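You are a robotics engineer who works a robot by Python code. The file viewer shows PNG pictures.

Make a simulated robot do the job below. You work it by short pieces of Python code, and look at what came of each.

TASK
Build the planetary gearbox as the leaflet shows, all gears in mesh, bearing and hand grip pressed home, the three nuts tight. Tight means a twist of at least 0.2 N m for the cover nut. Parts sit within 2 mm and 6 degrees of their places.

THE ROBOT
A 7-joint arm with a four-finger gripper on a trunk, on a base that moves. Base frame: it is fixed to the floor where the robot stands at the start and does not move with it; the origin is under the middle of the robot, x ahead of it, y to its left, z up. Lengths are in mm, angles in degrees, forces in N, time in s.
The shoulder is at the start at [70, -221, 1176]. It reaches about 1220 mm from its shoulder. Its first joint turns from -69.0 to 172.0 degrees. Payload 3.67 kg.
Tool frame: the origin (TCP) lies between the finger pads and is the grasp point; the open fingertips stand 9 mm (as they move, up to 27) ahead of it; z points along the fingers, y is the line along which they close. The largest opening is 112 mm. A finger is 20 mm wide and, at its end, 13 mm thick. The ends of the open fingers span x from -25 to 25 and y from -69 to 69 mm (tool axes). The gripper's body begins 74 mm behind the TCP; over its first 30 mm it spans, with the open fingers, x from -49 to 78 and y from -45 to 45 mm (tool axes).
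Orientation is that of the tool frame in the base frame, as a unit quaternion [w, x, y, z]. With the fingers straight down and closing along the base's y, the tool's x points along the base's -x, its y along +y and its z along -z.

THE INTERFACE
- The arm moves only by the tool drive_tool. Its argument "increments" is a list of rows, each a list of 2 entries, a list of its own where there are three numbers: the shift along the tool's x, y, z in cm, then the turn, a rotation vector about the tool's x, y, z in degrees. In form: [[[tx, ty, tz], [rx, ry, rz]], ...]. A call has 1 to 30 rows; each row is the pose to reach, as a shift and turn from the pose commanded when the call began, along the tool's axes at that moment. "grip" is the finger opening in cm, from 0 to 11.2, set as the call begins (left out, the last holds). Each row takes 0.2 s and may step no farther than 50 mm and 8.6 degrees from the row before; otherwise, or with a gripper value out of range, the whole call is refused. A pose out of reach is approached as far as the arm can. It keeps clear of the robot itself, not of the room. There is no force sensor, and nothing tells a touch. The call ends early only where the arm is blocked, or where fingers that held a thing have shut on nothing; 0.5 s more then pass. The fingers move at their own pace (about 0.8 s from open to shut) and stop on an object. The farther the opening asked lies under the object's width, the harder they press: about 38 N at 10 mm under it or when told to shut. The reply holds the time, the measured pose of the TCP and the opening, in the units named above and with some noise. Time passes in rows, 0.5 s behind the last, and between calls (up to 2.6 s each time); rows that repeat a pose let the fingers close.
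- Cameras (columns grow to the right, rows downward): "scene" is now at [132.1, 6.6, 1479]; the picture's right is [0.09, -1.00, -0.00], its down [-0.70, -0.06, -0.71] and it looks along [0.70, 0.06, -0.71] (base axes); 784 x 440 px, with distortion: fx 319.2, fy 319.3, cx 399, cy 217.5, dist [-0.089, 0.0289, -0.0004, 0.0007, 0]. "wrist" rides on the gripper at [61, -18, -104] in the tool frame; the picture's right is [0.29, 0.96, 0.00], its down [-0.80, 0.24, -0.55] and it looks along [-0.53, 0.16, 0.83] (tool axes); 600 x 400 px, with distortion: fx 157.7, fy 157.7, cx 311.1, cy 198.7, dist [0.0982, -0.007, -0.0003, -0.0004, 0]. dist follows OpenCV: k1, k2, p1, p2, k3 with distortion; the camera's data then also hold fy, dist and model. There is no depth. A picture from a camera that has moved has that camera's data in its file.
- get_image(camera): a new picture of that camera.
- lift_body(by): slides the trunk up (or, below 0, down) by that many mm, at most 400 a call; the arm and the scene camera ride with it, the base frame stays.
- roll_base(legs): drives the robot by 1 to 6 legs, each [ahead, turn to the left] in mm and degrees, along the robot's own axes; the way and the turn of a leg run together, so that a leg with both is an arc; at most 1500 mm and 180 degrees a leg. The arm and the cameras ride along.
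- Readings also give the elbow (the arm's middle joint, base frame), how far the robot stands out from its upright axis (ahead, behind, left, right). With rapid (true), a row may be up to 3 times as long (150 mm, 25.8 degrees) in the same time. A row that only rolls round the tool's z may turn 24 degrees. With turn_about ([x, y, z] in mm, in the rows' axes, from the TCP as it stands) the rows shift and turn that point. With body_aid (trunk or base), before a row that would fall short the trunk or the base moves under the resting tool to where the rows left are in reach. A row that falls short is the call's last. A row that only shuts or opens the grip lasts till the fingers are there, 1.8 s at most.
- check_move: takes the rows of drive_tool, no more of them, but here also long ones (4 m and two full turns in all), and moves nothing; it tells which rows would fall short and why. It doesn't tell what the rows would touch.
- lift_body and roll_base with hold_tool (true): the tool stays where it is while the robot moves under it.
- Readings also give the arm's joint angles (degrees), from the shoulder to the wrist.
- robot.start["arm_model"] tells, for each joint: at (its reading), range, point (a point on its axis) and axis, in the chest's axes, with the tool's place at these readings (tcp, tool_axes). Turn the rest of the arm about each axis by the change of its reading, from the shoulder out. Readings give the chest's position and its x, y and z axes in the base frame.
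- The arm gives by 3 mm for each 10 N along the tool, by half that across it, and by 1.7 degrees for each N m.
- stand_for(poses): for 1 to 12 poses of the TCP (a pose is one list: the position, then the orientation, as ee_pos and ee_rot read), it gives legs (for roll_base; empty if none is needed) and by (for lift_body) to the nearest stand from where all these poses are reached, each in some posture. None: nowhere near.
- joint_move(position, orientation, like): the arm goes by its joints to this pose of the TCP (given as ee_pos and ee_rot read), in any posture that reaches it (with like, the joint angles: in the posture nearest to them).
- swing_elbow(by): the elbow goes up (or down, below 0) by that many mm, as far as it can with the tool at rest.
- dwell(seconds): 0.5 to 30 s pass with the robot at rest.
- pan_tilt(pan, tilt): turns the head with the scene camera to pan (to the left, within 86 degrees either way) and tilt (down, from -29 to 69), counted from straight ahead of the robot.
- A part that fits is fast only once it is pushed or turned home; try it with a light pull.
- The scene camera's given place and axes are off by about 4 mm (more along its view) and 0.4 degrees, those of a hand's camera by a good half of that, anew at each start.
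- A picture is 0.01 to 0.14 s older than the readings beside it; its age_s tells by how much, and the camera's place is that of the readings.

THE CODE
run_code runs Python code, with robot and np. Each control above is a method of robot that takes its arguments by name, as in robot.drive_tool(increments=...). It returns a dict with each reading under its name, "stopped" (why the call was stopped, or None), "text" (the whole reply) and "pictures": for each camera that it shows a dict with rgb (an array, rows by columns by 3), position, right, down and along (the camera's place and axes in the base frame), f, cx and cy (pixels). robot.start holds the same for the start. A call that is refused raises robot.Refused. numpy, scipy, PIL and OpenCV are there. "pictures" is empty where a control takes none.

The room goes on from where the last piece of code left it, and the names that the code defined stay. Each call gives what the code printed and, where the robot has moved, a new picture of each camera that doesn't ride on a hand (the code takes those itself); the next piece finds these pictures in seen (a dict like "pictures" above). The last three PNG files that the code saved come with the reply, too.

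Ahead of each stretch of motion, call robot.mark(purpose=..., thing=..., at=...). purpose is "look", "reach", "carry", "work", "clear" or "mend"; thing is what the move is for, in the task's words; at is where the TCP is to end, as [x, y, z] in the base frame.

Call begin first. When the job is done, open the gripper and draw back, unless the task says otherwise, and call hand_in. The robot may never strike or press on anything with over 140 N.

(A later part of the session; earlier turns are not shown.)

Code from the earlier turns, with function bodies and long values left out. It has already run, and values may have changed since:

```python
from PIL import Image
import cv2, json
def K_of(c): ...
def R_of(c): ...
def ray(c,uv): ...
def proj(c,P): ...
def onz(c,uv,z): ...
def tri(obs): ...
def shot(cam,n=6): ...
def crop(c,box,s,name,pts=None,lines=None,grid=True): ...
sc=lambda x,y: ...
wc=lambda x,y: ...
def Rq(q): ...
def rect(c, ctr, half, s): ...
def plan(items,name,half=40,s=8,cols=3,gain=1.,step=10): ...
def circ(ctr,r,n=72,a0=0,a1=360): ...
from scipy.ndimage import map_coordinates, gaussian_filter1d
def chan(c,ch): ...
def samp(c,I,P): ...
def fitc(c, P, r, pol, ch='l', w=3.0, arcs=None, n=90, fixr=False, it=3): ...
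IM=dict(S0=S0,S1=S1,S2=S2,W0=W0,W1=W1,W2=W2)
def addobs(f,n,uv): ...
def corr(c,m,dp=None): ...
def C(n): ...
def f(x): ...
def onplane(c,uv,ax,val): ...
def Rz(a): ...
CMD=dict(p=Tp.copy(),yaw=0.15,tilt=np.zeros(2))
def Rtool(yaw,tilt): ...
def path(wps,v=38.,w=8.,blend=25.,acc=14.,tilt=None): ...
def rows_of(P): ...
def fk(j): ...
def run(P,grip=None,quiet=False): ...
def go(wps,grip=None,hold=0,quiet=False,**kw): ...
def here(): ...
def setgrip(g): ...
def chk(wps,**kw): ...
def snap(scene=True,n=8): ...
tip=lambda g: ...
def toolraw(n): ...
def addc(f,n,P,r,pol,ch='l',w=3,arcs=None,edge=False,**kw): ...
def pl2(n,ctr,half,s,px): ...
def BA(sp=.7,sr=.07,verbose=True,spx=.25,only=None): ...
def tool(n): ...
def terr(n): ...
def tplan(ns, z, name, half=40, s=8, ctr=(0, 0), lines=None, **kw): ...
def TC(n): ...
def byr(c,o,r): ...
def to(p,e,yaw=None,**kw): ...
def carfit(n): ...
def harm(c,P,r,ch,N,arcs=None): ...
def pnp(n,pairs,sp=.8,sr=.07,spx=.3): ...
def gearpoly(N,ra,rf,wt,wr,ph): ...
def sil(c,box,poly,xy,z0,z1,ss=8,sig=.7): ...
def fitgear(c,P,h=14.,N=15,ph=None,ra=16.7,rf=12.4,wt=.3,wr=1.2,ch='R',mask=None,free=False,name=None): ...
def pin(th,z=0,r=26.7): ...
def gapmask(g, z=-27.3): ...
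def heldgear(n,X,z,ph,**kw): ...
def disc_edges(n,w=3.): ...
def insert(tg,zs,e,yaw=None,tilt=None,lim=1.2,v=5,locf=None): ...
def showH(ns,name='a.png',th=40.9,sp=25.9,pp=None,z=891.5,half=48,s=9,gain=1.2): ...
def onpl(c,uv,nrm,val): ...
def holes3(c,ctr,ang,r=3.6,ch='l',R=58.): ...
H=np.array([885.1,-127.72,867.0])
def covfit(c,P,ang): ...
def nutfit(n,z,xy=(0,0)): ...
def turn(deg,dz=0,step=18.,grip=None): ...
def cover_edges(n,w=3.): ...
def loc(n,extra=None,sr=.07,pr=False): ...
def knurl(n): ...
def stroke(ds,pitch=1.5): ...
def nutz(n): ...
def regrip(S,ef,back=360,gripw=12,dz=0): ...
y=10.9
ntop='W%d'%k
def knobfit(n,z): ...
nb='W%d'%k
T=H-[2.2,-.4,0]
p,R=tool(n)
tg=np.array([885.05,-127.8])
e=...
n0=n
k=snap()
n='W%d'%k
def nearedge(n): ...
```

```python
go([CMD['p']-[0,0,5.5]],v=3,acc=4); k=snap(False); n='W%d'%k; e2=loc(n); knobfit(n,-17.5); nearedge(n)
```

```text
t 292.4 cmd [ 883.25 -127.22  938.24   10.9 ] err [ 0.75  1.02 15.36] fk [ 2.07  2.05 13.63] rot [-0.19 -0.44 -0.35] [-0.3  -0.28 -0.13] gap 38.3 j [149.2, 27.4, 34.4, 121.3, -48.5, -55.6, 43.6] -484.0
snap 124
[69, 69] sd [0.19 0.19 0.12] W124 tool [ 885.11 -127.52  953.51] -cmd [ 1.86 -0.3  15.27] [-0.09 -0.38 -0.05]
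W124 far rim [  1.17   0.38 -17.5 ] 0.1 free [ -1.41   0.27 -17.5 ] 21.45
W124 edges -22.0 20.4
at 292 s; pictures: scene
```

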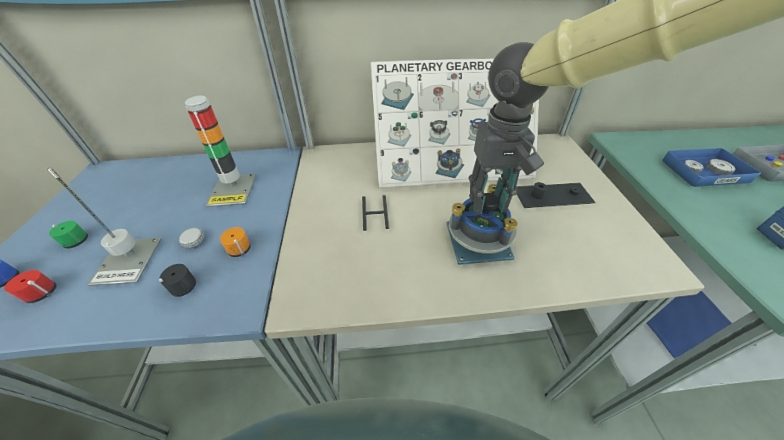

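```python
def rimx(n):
    c=TC(n); o=fitc(c,[0.3,0,-17.5],19,1,'B',2.5,arcs=[(-25,35)],fixr=True); o2=fitc(c,[-2.5,-.8,-17.5],19.7,1,'B',2.5,arcs=[(165,205)],fixr=True); print(n,'tool z %.2f'%tool(n)[0][2],'far',o['P'][:2],'near',o2['P'][:2])
go([CMD['p']+[0,0,16]],v=6,acc=5); k=snap(); n='W%d'%k; e3=loc(n)
for m_ in ['W121','W122','W123','W124',n]: rimx(m_)
for m_ in ['S122','S123','S%d'%k]:
    c=IM[m_]; v=np.arange(188,210,.05); pr=np.mean([map_coordinates(chan(c,'l'),[v,0*v+u],order=3) for u in (486.5,487)],0); g=np.gradient(pr); pr2=np.mean([map_coordinates(chan(c,'l'),[v,0*v+u],order=3) for u in (488,489,490,491,492)],0); print(m_,v[g[:160].argmin()],v[290+pr2[290:380].argmax()],c['position'])
tplan(['W124',n],-17.5,'b.png',half=34,s=9,step=5,gain=1.6,ctr=(-8,0))
```

```text
t 293.5 cmd [ 883.25 -127.22  954.24   10.9 ] err [ 0.75  1.02 -0.34] fk [ 0.22  2.15 -0.64] rot [ 0.01 -0.19  0.01] [-0.08 -0.28  0.05] gap 38.3 j [149.2, 27.9, 34.8, 121.5, -48.7, -55.9, 43.7] -484.0
snap 125
[69, 70] sd [0.19 0.19 0.12] W125 tool [ 884.99 -127.51  953.68] -cmd [ 1.74 -0.29 -0.55] [ 0.07 -0.27 -0.07]
W121 tool z 961.58 far [-0.24  0.07] near [-3.06 -0.86]
W122 tool z 956.75 far [-0.35  0.36] near [-3.06 -1.7 ]
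W123 tool z 955.84 far [-0.36  0.34] near [-2.99 -1.62]
W124 tool z 953.51 far [ 1.3  -0.01] near [-2.58 -2.1 ]
W125 tool z 953.68 far [1.34 0.17] near [-2.52 -2.23]
S122 192.50000000000102 205.1500000000039 [ 417.     7.1 1339.2]
S123 192.55000000000103 205.70000000000402 [ 415.3    7.3 1339.8]
S125 192.50000000000102 205.40000000000396 [ 417.7    7.  1339.1]
at 294 s; pictures: scene, b.png
```

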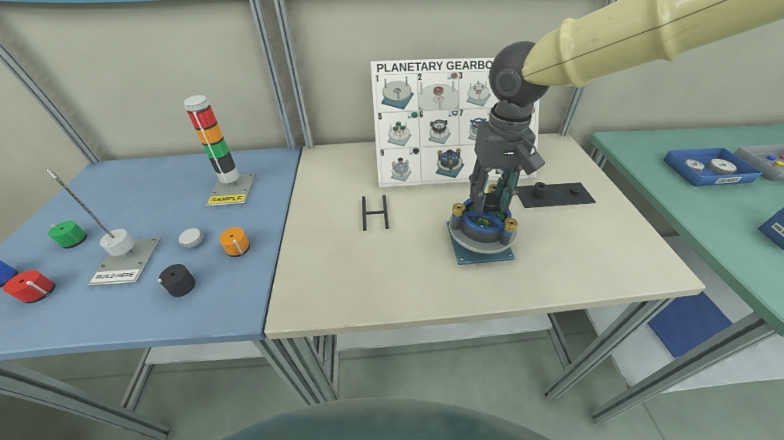

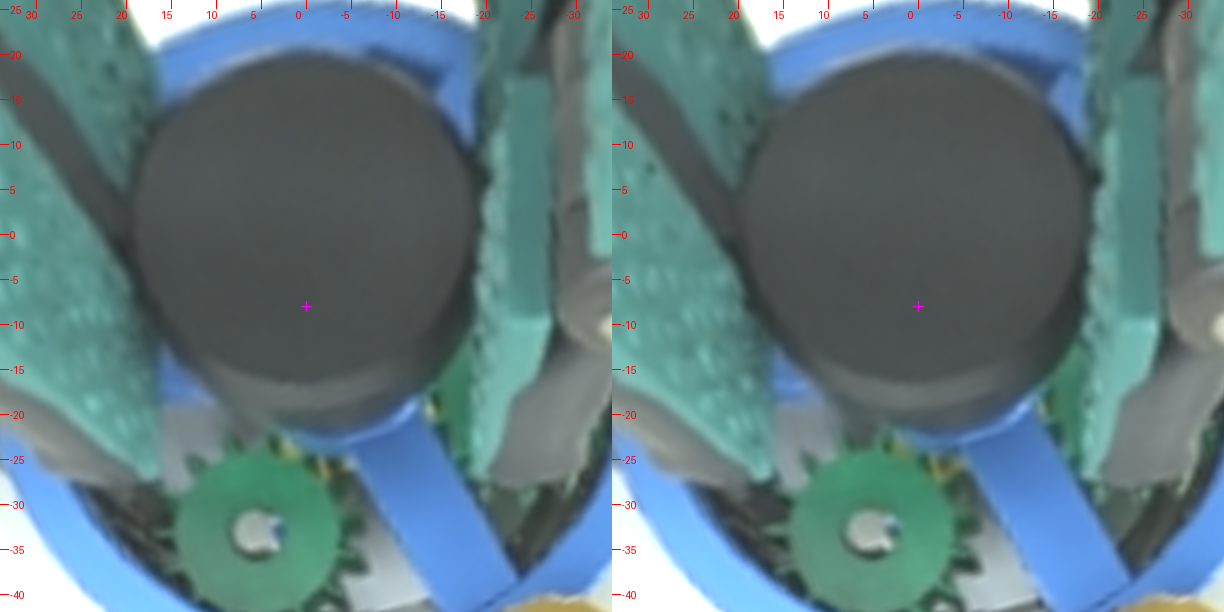

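```python
IM['S125']=shot('scene',24); A=shot('wrist',24)
go([CMD['p']+[0,0,1.8]],v=3,acc=4,hold=1); k=snap(n=24); n='W%d'%k; e4=loc(n); rimx(n)
plan([(C(m_),[876,-131,891.5]) for m_ in ['W125',n]],'a.png',half=14,s=20,step=5,gain=1.8)
ims=[np.clip(cv2.resize(IM[m_]['rgbf'][186:228,468:504],None,fx=18,fy=18,interpolation=cv2.INTER_CUBIC)*1.7,0,255).astype(np.uint8) for m_ in ['S125','S%d'%k]]
Image.fromarray(np.concatenate(ims,1)).save('c.png')
```

```text
t 294.0 cmd [ 883.25 -127.22  956.04   10.9 ] err [ 1.65  0.82 -0.04] fk [ 0.19  1.99 -1.38] rot [ 0.03 -0.3   0.01] [ 0.05 -0.31 -0.05] gap 38.3 j [149.3, 28.0, 34.8, 121.5, -48.6, -55.9, 43.7] -484.0
snap 126
[69, 69] sd [0.2  0.19 0.12] W126 tool [ 884.98 -127.68  954.96] -cmd [ 1.73 -0.47 -1.08] [ 0.14 -0.28 -0.01]
W126 tool z 954.96 far [ 1.39 -0.07] near [-2.46 -2.41]
at 294 s; pictures: scene, a.png, c.png
```

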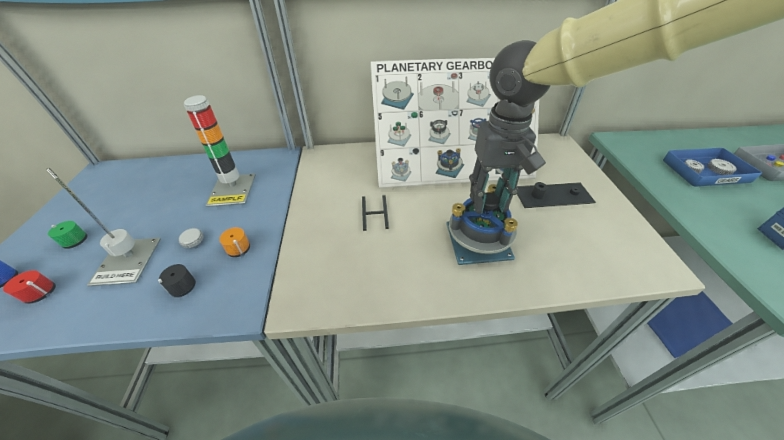

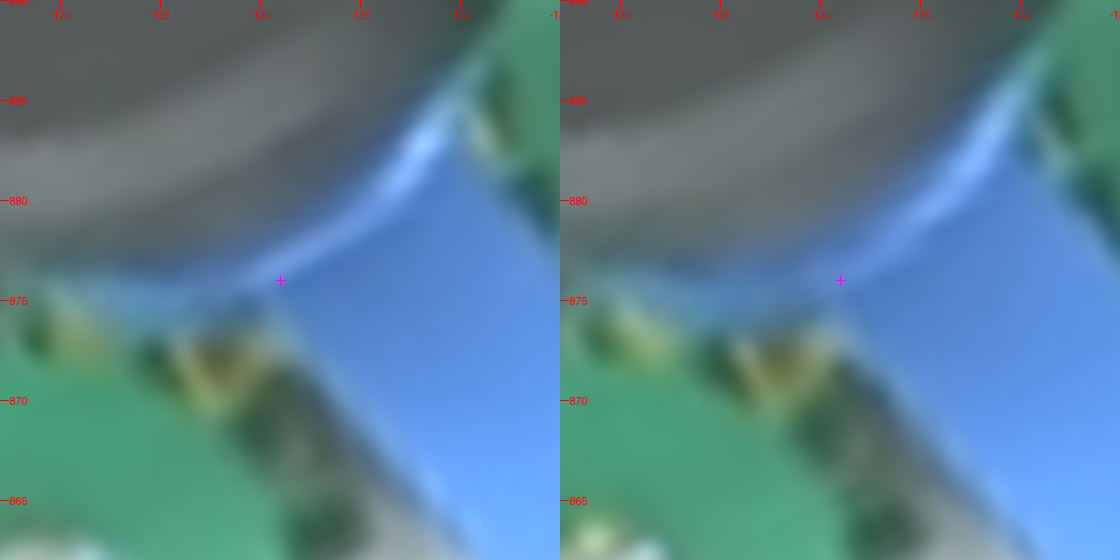

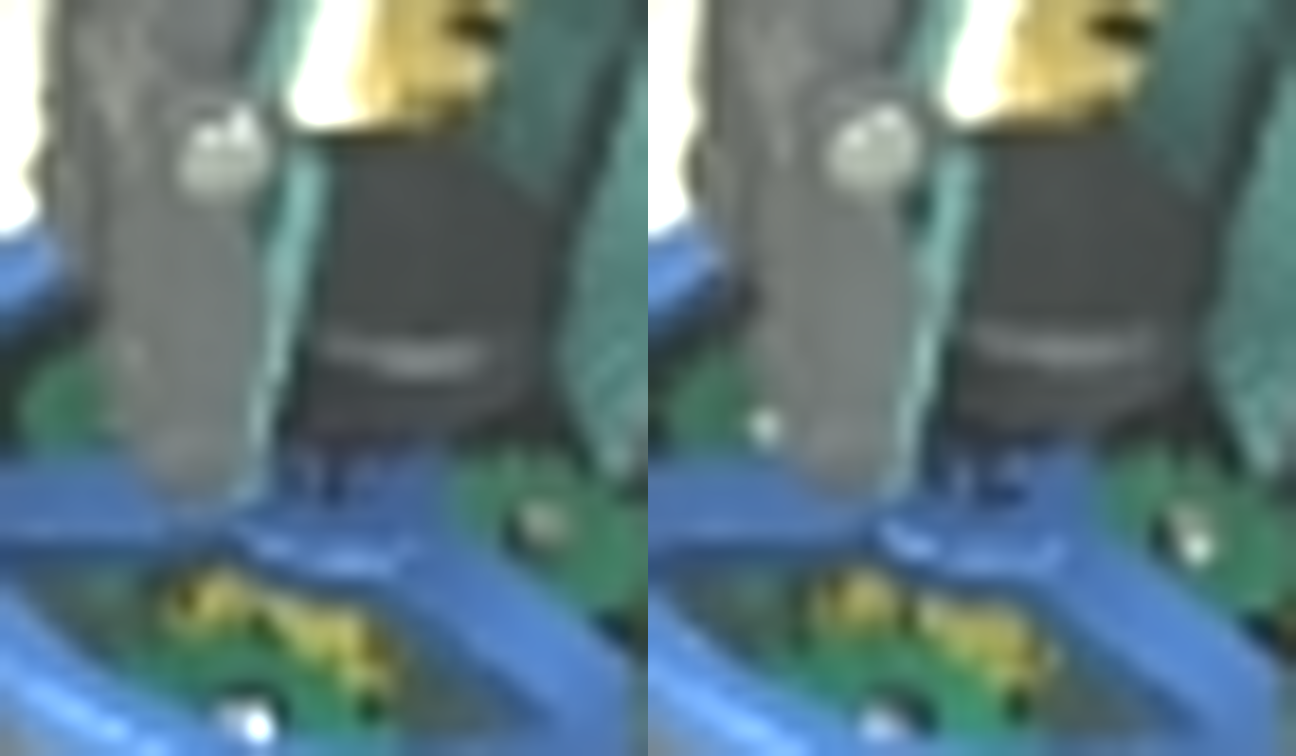

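```python
ms=['S119','S121','S122','S125','S126']
ims=[np.clip(cv2.resize(IM[m_]['rgbf'][210:230,472:496],None,fx=15,fy=15,interpolation=cv2.INTER_CUBIC)*1.7,0,255).astype(np.uint8) for m_ in ms]
Image.fromarray(np.concatenate(ims,1)).save('c.png')
for m_ in ms:
    I=IM[m_]['rgbf'][212:228,474:494]; Y=np.clip(I[...,0]-I[...,2]-5,0,None); vv,uu=np.mgrid[212:228,474:494]
    ref=chan(IM['S125'],'l')[215:268,440:470].astype(np.float32); cur=chan(IM[m_],'l')[215:268,440:470].astype(np.float32)
    _,Wm=cv2.findTransformECC(ref,cur,np.eye(2,3,dtype=np.float32),cv2.MOTION_TRANSLATION)
    print(m_,round(Y.sum()),((Y*uu).sum()/Y.sum()).round(2),((Y*vv).sum()/Y.sum()).round(2),'frame shift',Wm[:,2])
plan([(C(m_),[876,-131,891.5],[circ([H[0],H[1],891.5],13.6,12,25.9,385.9),circ([H[0],H[1],877.7],13.6,12,25.9,385.9)]) for m_ in ['W122','W123','W125','W126']],'a.png',half=13,s=17,step=5,gain=1.9,cols=4)
```

```text
S119 665 483.42 220.36 frame shift [-0.07  0.01]
S121 742 483.42 220.43 frame shift [-0.05  0.01]
S122 643 483.7 220.44 frame shift [-0.01  0.  ]
S125 680 483.88 220.55 frame shift [0. 0.]
S126 598 484.11 220.63 frame shift [-0.04  0.08]
at 294 s; pictures: c.png, a.png
```

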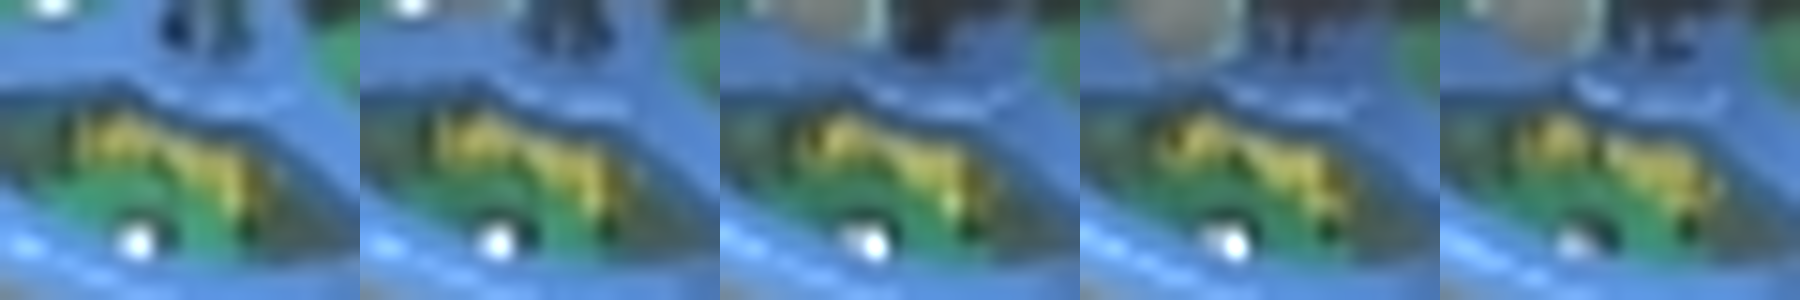

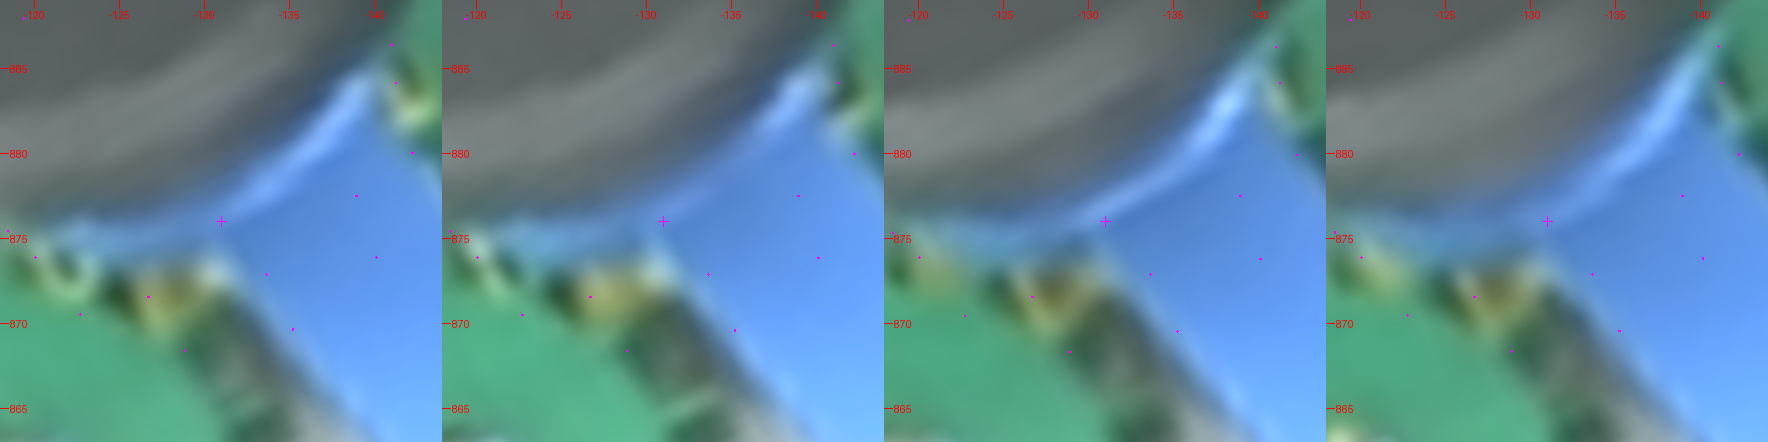

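```python
import inspect
print(CMD)
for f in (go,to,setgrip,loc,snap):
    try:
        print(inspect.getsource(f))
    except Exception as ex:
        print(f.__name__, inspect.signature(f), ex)
k=snap(); print(k)
print(loc('W%d'%k))
from PIL import Image
Image.fromarray(IM['W%d'%k]['rgb']).resize((1200,800),Image.LANCZOS).save('a.png')
Image.fromarray(IM['S%d'%k]['rgb']).resize((1568,880),Image.LANCZOS).save('b.png')
```

```text
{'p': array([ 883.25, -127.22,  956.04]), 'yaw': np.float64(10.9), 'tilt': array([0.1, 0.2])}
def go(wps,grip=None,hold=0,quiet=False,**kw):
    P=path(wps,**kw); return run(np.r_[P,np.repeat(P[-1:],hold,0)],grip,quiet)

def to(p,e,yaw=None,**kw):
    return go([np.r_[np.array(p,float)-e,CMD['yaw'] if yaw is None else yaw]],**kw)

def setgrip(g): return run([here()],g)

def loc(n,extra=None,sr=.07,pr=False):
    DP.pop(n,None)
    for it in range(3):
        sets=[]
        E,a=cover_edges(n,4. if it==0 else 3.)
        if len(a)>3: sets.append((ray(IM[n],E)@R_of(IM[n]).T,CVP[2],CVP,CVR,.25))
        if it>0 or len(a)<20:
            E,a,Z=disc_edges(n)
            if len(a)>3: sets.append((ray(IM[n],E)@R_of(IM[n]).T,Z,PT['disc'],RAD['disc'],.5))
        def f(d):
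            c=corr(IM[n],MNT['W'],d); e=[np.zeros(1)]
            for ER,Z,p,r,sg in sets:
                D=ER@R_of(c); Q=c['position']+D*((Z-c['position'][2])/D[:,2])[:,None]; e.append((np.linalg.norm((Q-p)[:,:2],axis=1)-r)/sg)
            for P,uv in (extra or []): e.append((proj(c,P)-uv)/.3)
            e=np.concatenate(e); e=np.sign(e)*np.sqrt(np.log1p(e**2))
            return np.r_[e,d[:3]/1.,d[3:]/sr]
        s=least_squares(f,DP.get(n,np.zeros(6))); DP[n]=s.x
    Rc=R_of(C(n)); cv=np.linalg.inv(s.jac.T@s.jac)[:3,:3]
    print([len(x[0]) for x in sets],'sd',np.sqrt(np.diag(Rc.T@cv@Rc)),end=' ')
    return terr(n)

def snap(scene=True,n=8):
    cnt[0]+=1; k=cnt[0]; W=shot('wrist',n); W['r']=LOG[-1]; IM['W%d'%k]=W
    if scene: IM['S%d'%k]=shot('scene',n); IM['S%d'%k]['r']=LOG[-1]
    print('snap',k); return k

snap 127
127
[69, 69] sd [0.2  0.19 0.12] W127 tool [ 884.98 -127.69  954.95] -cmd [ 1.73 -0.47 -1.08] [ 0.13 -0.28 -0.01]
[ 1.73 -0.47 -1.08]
at 294 s; pictures: a.png, b.png
```

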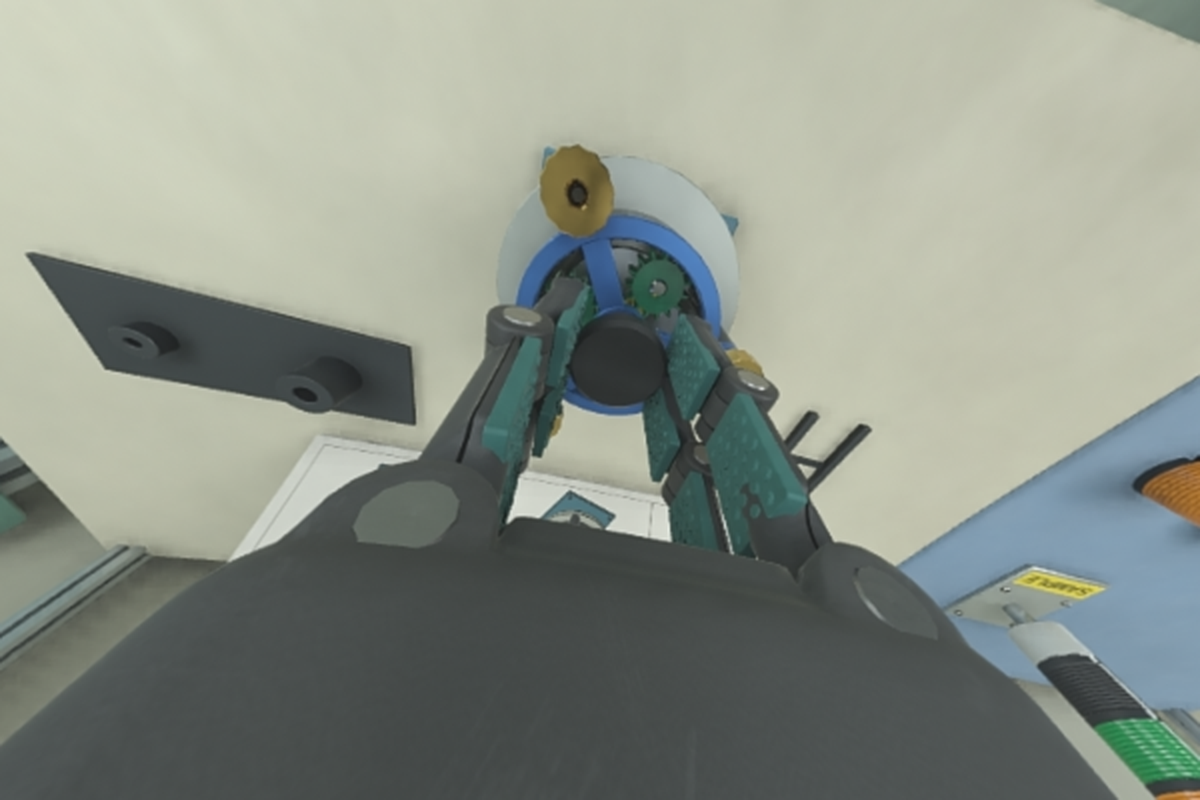

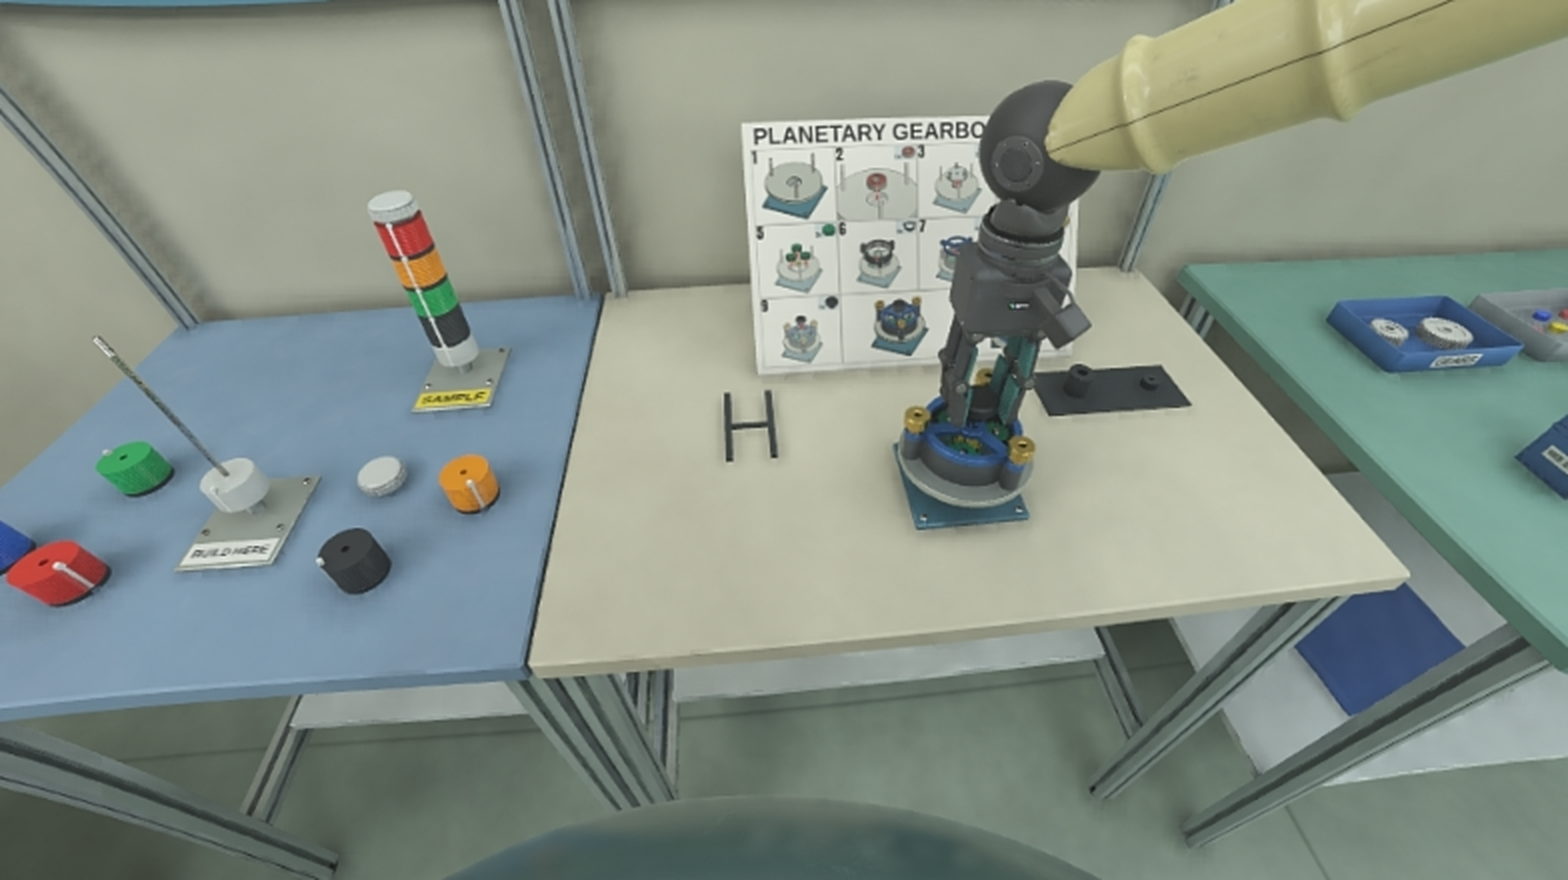

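```python
crop(IM['S69'],(365,50,550,195),7,'a.png',grid=False)
crop(IM['S127'],(440,160,540,270),9,'b.png',grid=False)
```

```text
Traceback (most recent call last):
  File "code95", line 1, in <module>
    crop(IM['S69'],(365,50,550,195),7,'a.png',grid=False)
         ~~^^^^^^^
KeyError: 'S69'
at 294 s; pictures: none, as the robot has not moved
```

```python
Sn=[n for n in IM if n.startswith('S')]
print([(n,np.round(IM[n]['r']['ee_pos']).astype(int).tolist() if 'r' in IM[n] else None) for n in Sn])
crop(IM['S127'],(440,160,540,270),9,'b.png',grid=False)
```

```text
[('S0', None), ('S1', None), ('S2', None), ('S3', [886, -128, 955]), ('S4', [790, -10, 888]), ('S7', [886, -127, 912]), ('S10', [883, -126, 898]), ('S12', [884, -126, 899]), ('S14', [884, -127, 958]), ('S15', [1049, -290, 909]), ('S17', [883, -126, 952]), ('S18', [885, -126, 921]), ('S20', [883, -127, 896]), ('S21', [883, -125, 959]), ('S22', [1078, -382, 895]), ('S24', [900, -127, 950]), ('S26', [897, -127, 934]), ('S27', [898, -126, 932]), ('S28', [900, -126, 967]), ('S29', [1002, -79, 868]), ('S32', [847, -114, 945]), ('S34', None), ('S35', [848, -113, 922]), ('S36', [1229, -436, 869]), ('S38', [891, -164, 956]), ('S42', [890, -165, 911]), ('S43', [1215, -392, 916]), ('S44', [1299, -365, 867]), ('S46', [914, -101, 950]), ('S49', [913, -100, 911]), ('S50', [914, -100, 972]), ('S51', [912, -390, 874]), ('S53', [896, -132, 954]), ('S55', [896, -132, 938]), ('S56', [897, -130, 918]), ('S57', [895, -131, 908]), ('S58', [898, -132, 890]), ('S59', [897, -132, 954]), ('S60', [964, 109, 868]), ('S62', [896, -132, 955]), ('S65', [897, -132, 926]), ('S66', [897, -131, 913]), ('S67', [897, -132, 969]), ('S68', [821, -291, 876]), ('S71', [839, -164, 970]), ('S74', [840, -165, 945]), ('S76', [840, -165, 944]), ('S77',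 [839, -165, 944]), ('S78', [839, -165, 944]), ('S79', [839, -165, 944]), ('S81', [840, -163, 942]), ('S82', [839, -165, 943]), ('S83', [839, -166, 942]), ('S84', [839, -165, 942]), ('S85', [839, -164, 942]), ('S86', [840, -164, 941]), ('S87', [839, -164, 941]), ('S88', [839, -164, 941]), ('S89', [840, -165, 939]), ('S90', [840, -165, 939]), ('S91', [839, -164, 939]), ('S92', [839, -163, 938]), ('S93', [839, -164, 938]), ('S94', [840, -165, 939]), ('S95', [749, -149, 875]), ('S97', [873, -70, 967]), ('S104', [872, -70, 940]), ('S105', [872, -70, 940]), ('S106', [1161, -354, 875]), ('S108', [937, -146, 966]), ('S115', [938, -146, 940]), ('S116', [900, -130, 991]), ('S117', [748, -81, 880]), ('S119', [883, -125, 977]), ('S121', [886, -127, 961]), ('S122', [884, -126, 956]), ('S123', [884, -126, 954]), ('S125', None), ('S126', [885, -126, 956]), ('S127', [885, -126, 956])]
at 294 s; pictures: b.png
```

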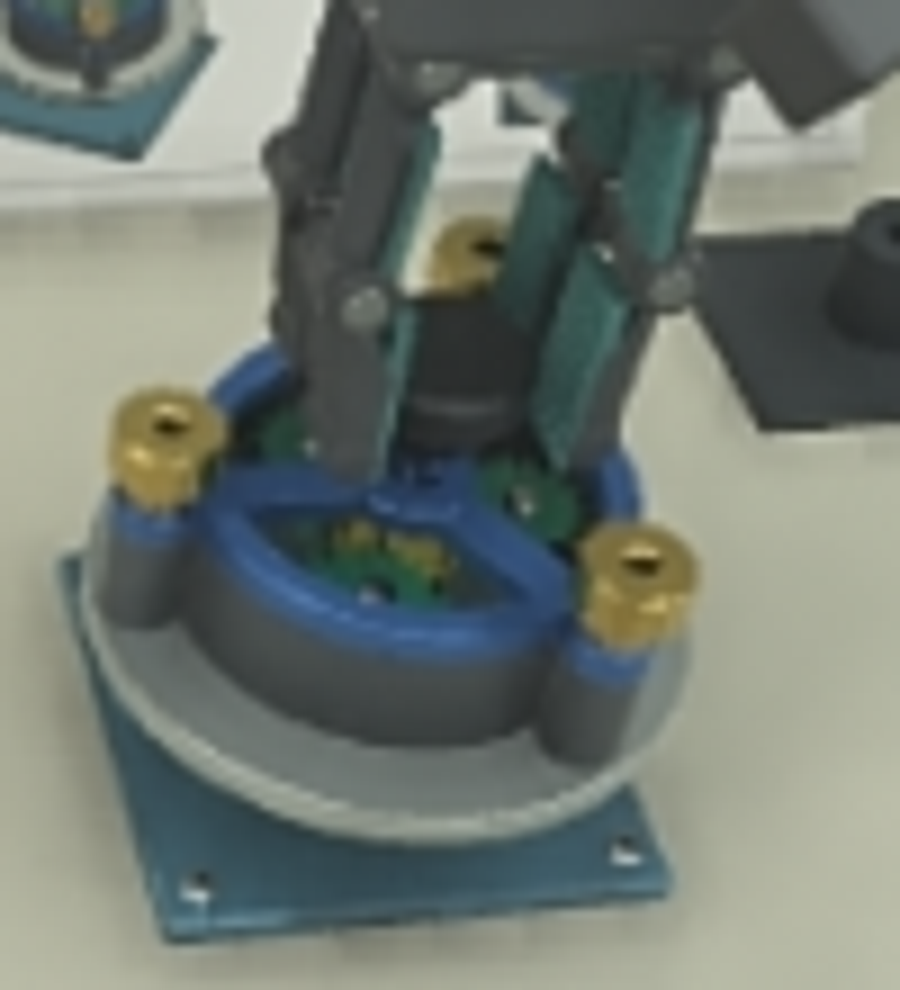

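```python
crop(IM['S51'],(365,50,550,195),7,'a.png',grid=False)
crop(IM['S51'],(372,135,545,190),9,'b.png',grid=False)
```

```text
at 294 s; pictures: a.png, b.png
```

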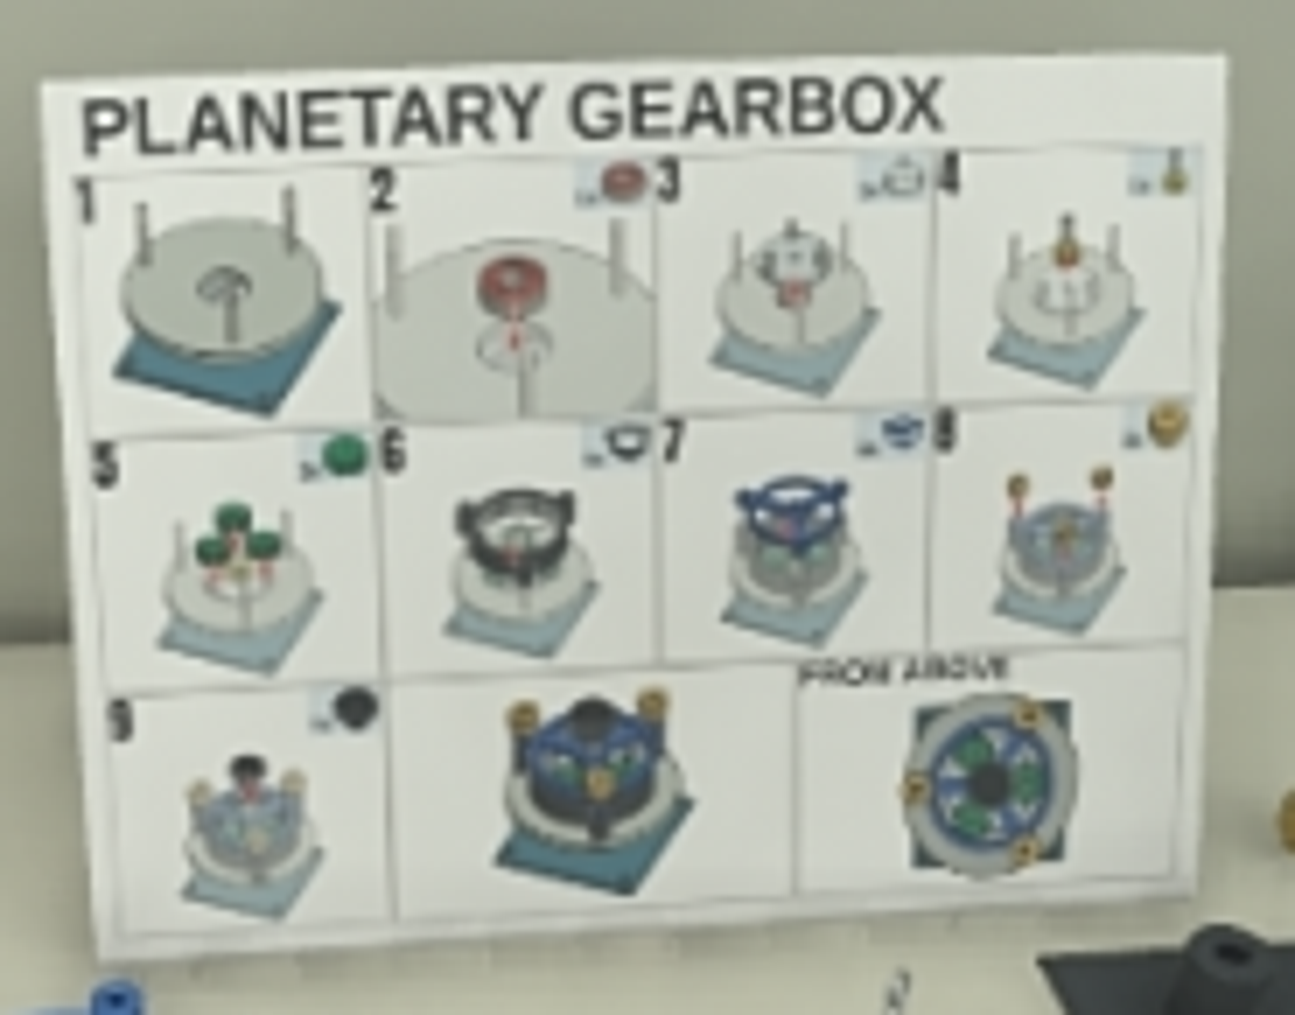

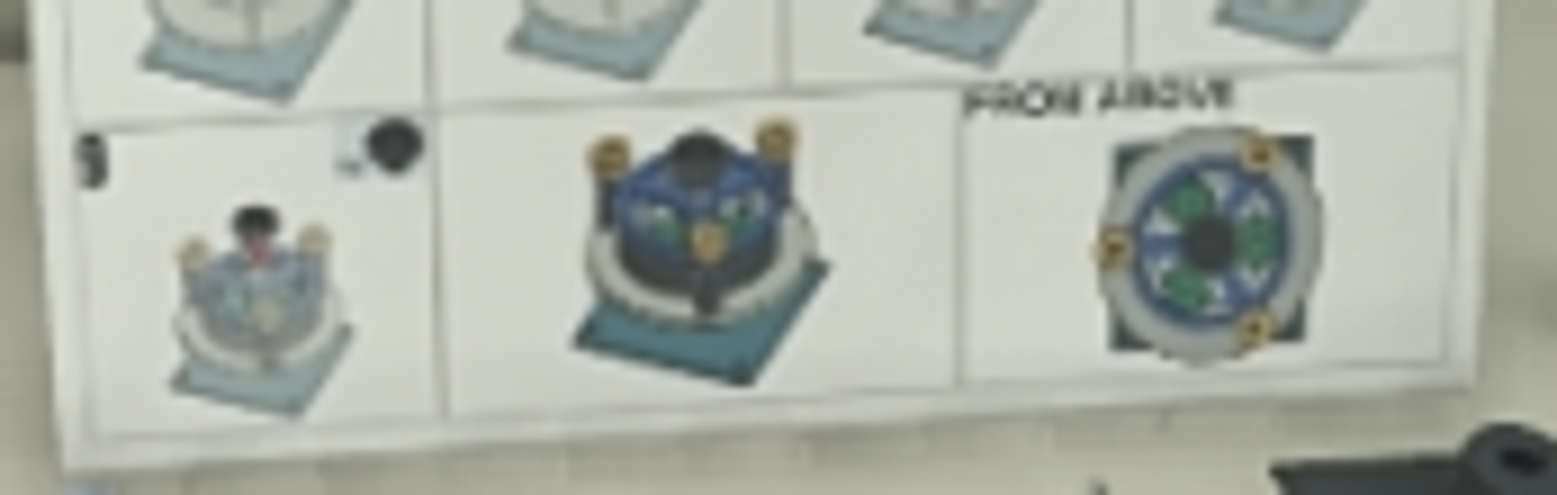

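```python
x0,y0=883.25,-127.22
robot.mark(purpose='work',thing='hand grip',at=[885,-128,967])
go([(x0,y0,953.2)])
setgrip(46)
go([(x0,y0,975.)])
setgrip(16)
k=snap(); print(loc('W%d'%k)); knobfit('W%d'%k,938.4)
crop(IM['W%d'%k],(220,60,400,260),5,'a.png')
crop(IM['S%d'%k],(440,150,540,270),8,'b.png',grid=False)
```

```text
t 294.5 cmd [ 883.25 -127.22  953.2    10.9 ] err [0.95 0.52 0.2 ] fk [ 0.73  2.02 -0.11] rot [ 0.03 -0.3   0.01] [ 0.03 -0.35 -0.02] gap 38.3 j [149.2, 27.9, 34.7, 121.5, -48.7, -55.7, 43.7] -484.0
t 295.3 cmd [ 883.25 -127.22  953.2    10.9 ] err [ 1.25  1.22 -0.2 ] fk [ 0.32  2.19 -0.46] rot [-0.03  0.27  0.01] [0.   0.17 0.01] gap 46.3 j [149.0, 27.9, 34.8, 121.3, -48.3, -56.1, 43.4] -484.0
t 296.3 cmd [ 883.25 -127.22  975.     10.9 ] err [ 0.35  0.12 -1.1 ] fk [ 0.33  1.71 -0.74] rot [-0.03  0.27  0.01] [ 0.02  0.2  -0.05] gap 46.3 j [150.5, 28.3, 35.4, 120.5, -46.6, -58.2, 42.3] -484.0
t 296.8 cmd [ 883.25 -127.22  975.     10.9 ] err [ 0.45 -0.38 -1.2 ] fk [ 0.33  1.71 -0.74] rot [0.08 0.28 0.01] [0.02 0.2  0.05] gap 16.0 j [150.5, 28.3, 35.4, 120.5, -46.6, -58.2, 42.2] -484.0
snap 128
[67, 84] sd [0.21 0.21 0.15] W128 tool [ 885.12 -128.09  974.35] -cmd [ 1.87 -0.87 -0.65] [0.17 0.27 0.08]
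[ 1.87 -0.87 -0.65]
W128 far rim [ -1.29   0.35 938.4 ] 0.49 free [  1.5   -0.03 938.4 ] 16.62
at 297 s; pictures: scene, a.png, b.png
```

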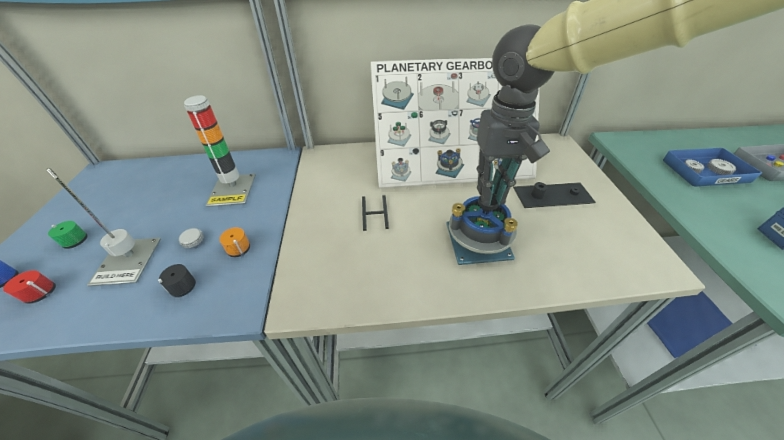

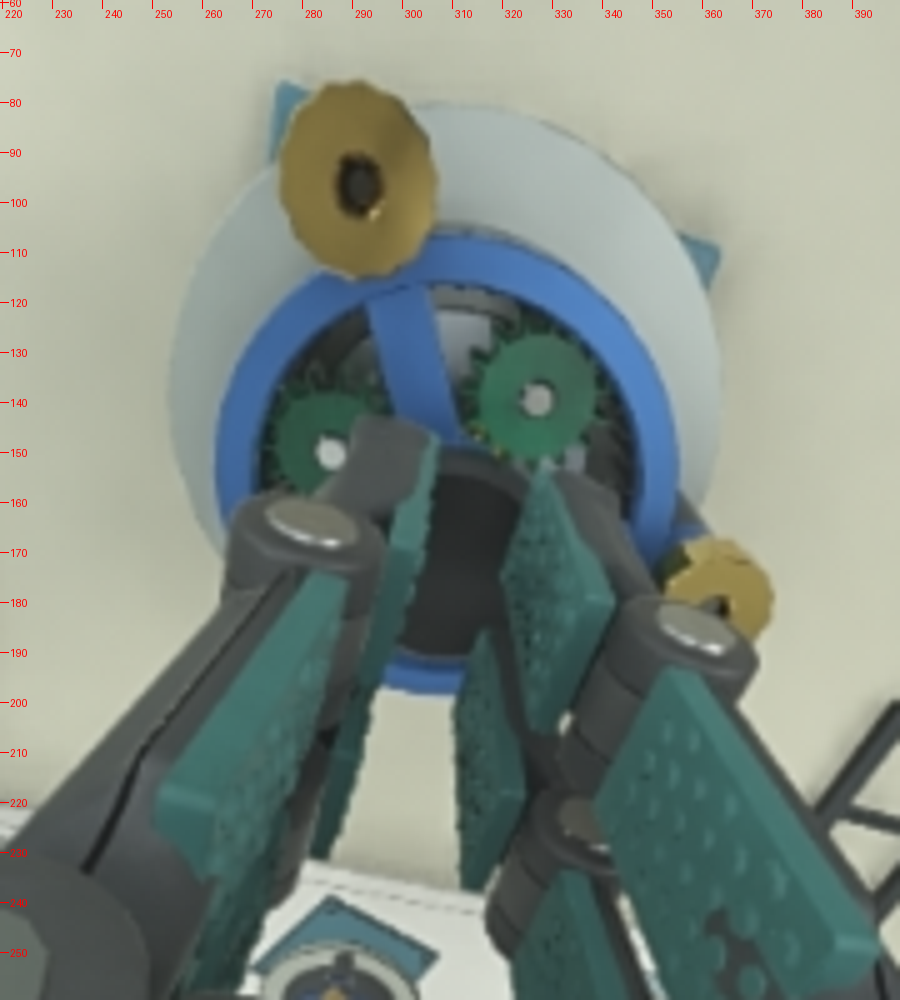

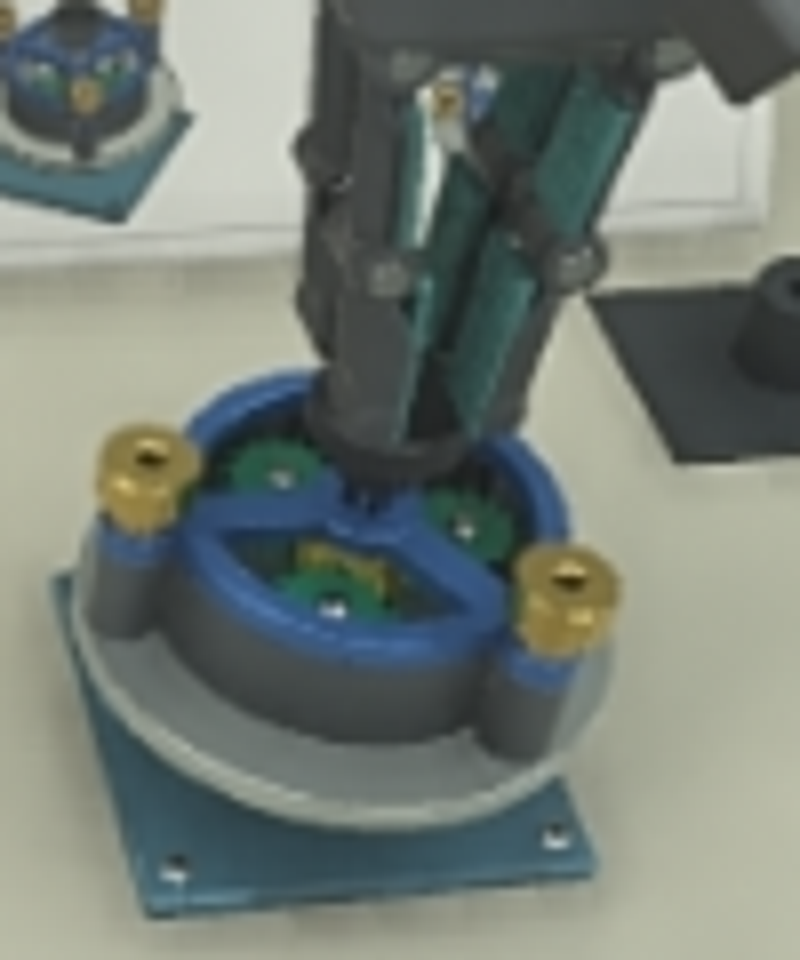

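```python
robot.mark(purpose='work',thing='hand grip',at=[885,-128,966])
go([(883.2,-127.0,963.5)],v=8,acc=8)
k=snap(); print(loc('W%d'%k))
crop(IM['W%d'%k],(220,60,400,260),5,'a.png')
showH(['W125','W127','W128'],'b.png',pp=[40.9,160.9,280.9],half=48,s=6)
```

```text
t 297.8 cmd [ 883.2 -127.   963.5   10.9] err [-0.2  1.3  5.5] fk [0.99 2.15 3.94] rot [ 0.23 -0.05  0.01] [ 0.03 -0.06 -0.06] gap 16.0 j [150.0, 28.2, 35.3, 120.8, -47.4, -57.4, 42.9] -484.0
snap 129
[68, 79] sd [0.21 0.2  0.14] W129 tool [ 884.31 -127.2   968.02] -cmd [ 1.11 -0.2   4.52] [ 0.08 -0.07  0.13]
[ 1.11 -0.2   4.52]
at 298 s; pictures: scene, a.png, b.png
```

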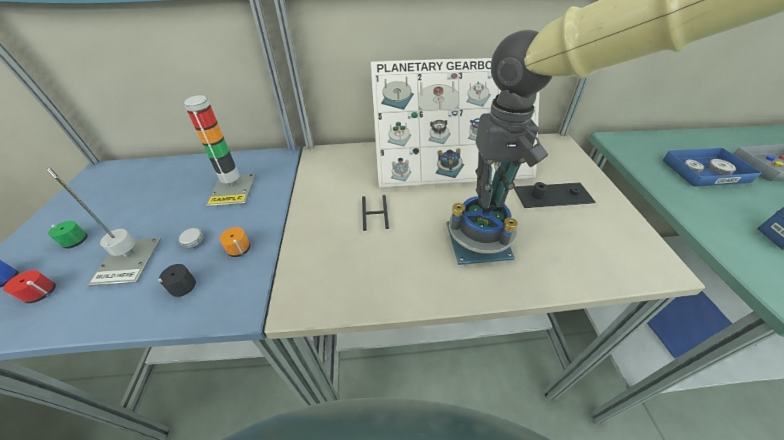

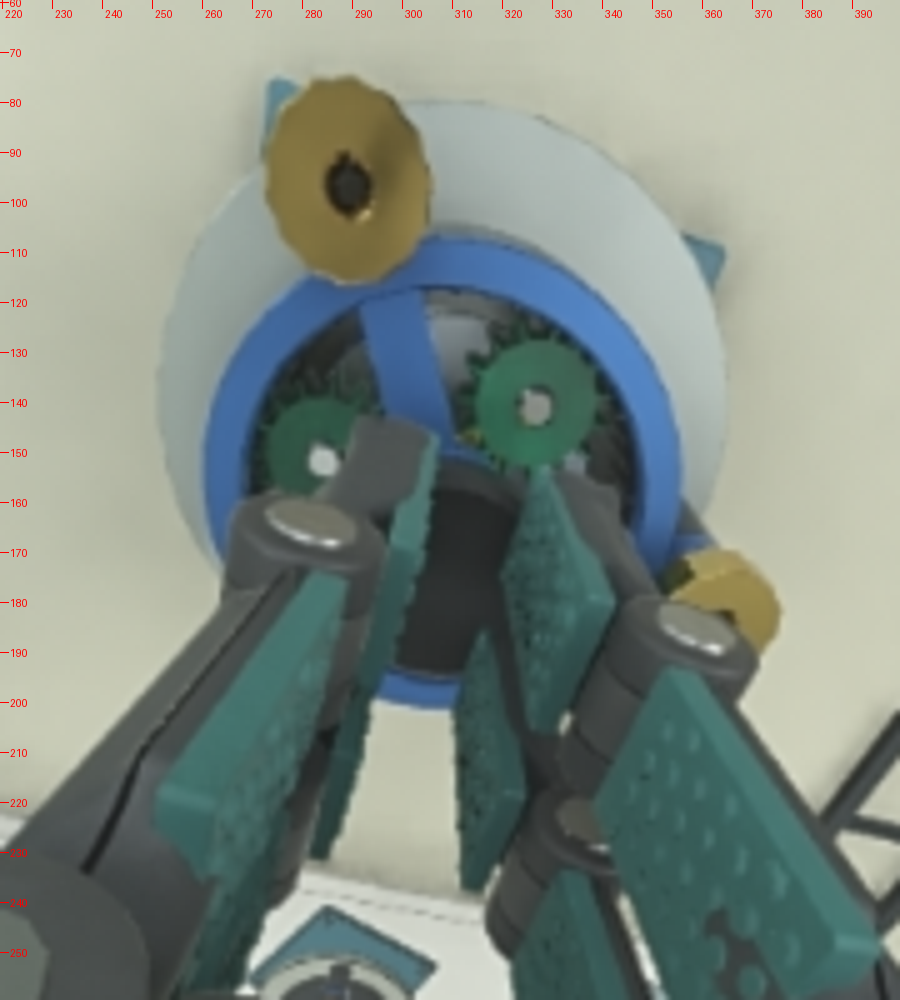

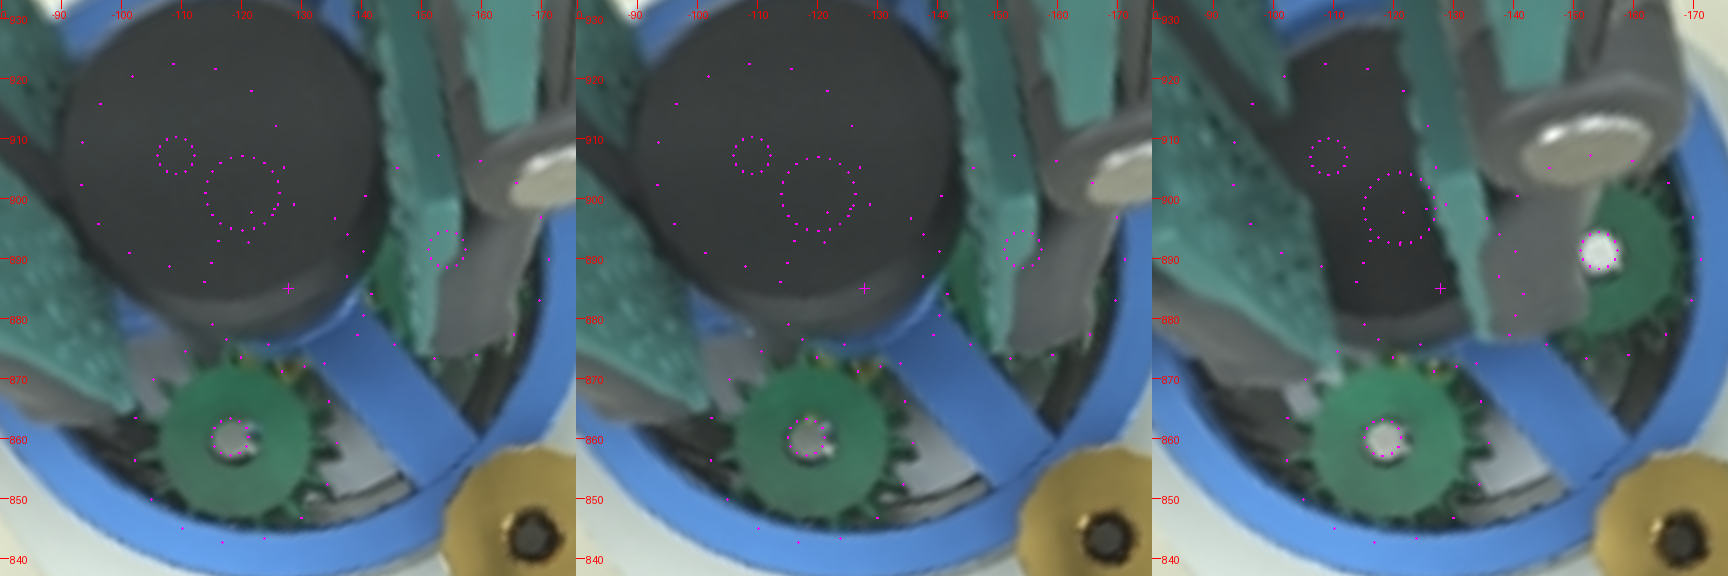

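```python
go([(883.6,-127.2,946.8)],v=6,acc=6)
k=snap(); print(loc('W%d'%k))
crop(IM['W%d'%k],(220,60,400,260),5,'a.png')
crop(IM['S%d'%k],(440,150,540,270),8,'b.png',grid=False)
```

```text
t 298.8 cmd [ 883.6 -127.2  946.8   10.9] err [-0.7  2.  22.1] fk [ 2.34  2.2  19.07] rot [-0.19 -0.44  0.12] [-0.23 -0.23 -0.1 ] gap 16.0 j [150.0, 27.8, 35.0, 120.7, -47.5, -57.1, 42.9] -484.0
snap 130
[67, 79] sd [0.21 0.2  0.14] W130 tool [ 884.12 -126.88  967.93] -cmd [ 0.52  0.32 21.13] [-0.02 -0.42  0.1 ]
[ 0.52  0.32 21.13]
at 299 s; pictures: scene, a.png, b.png
```

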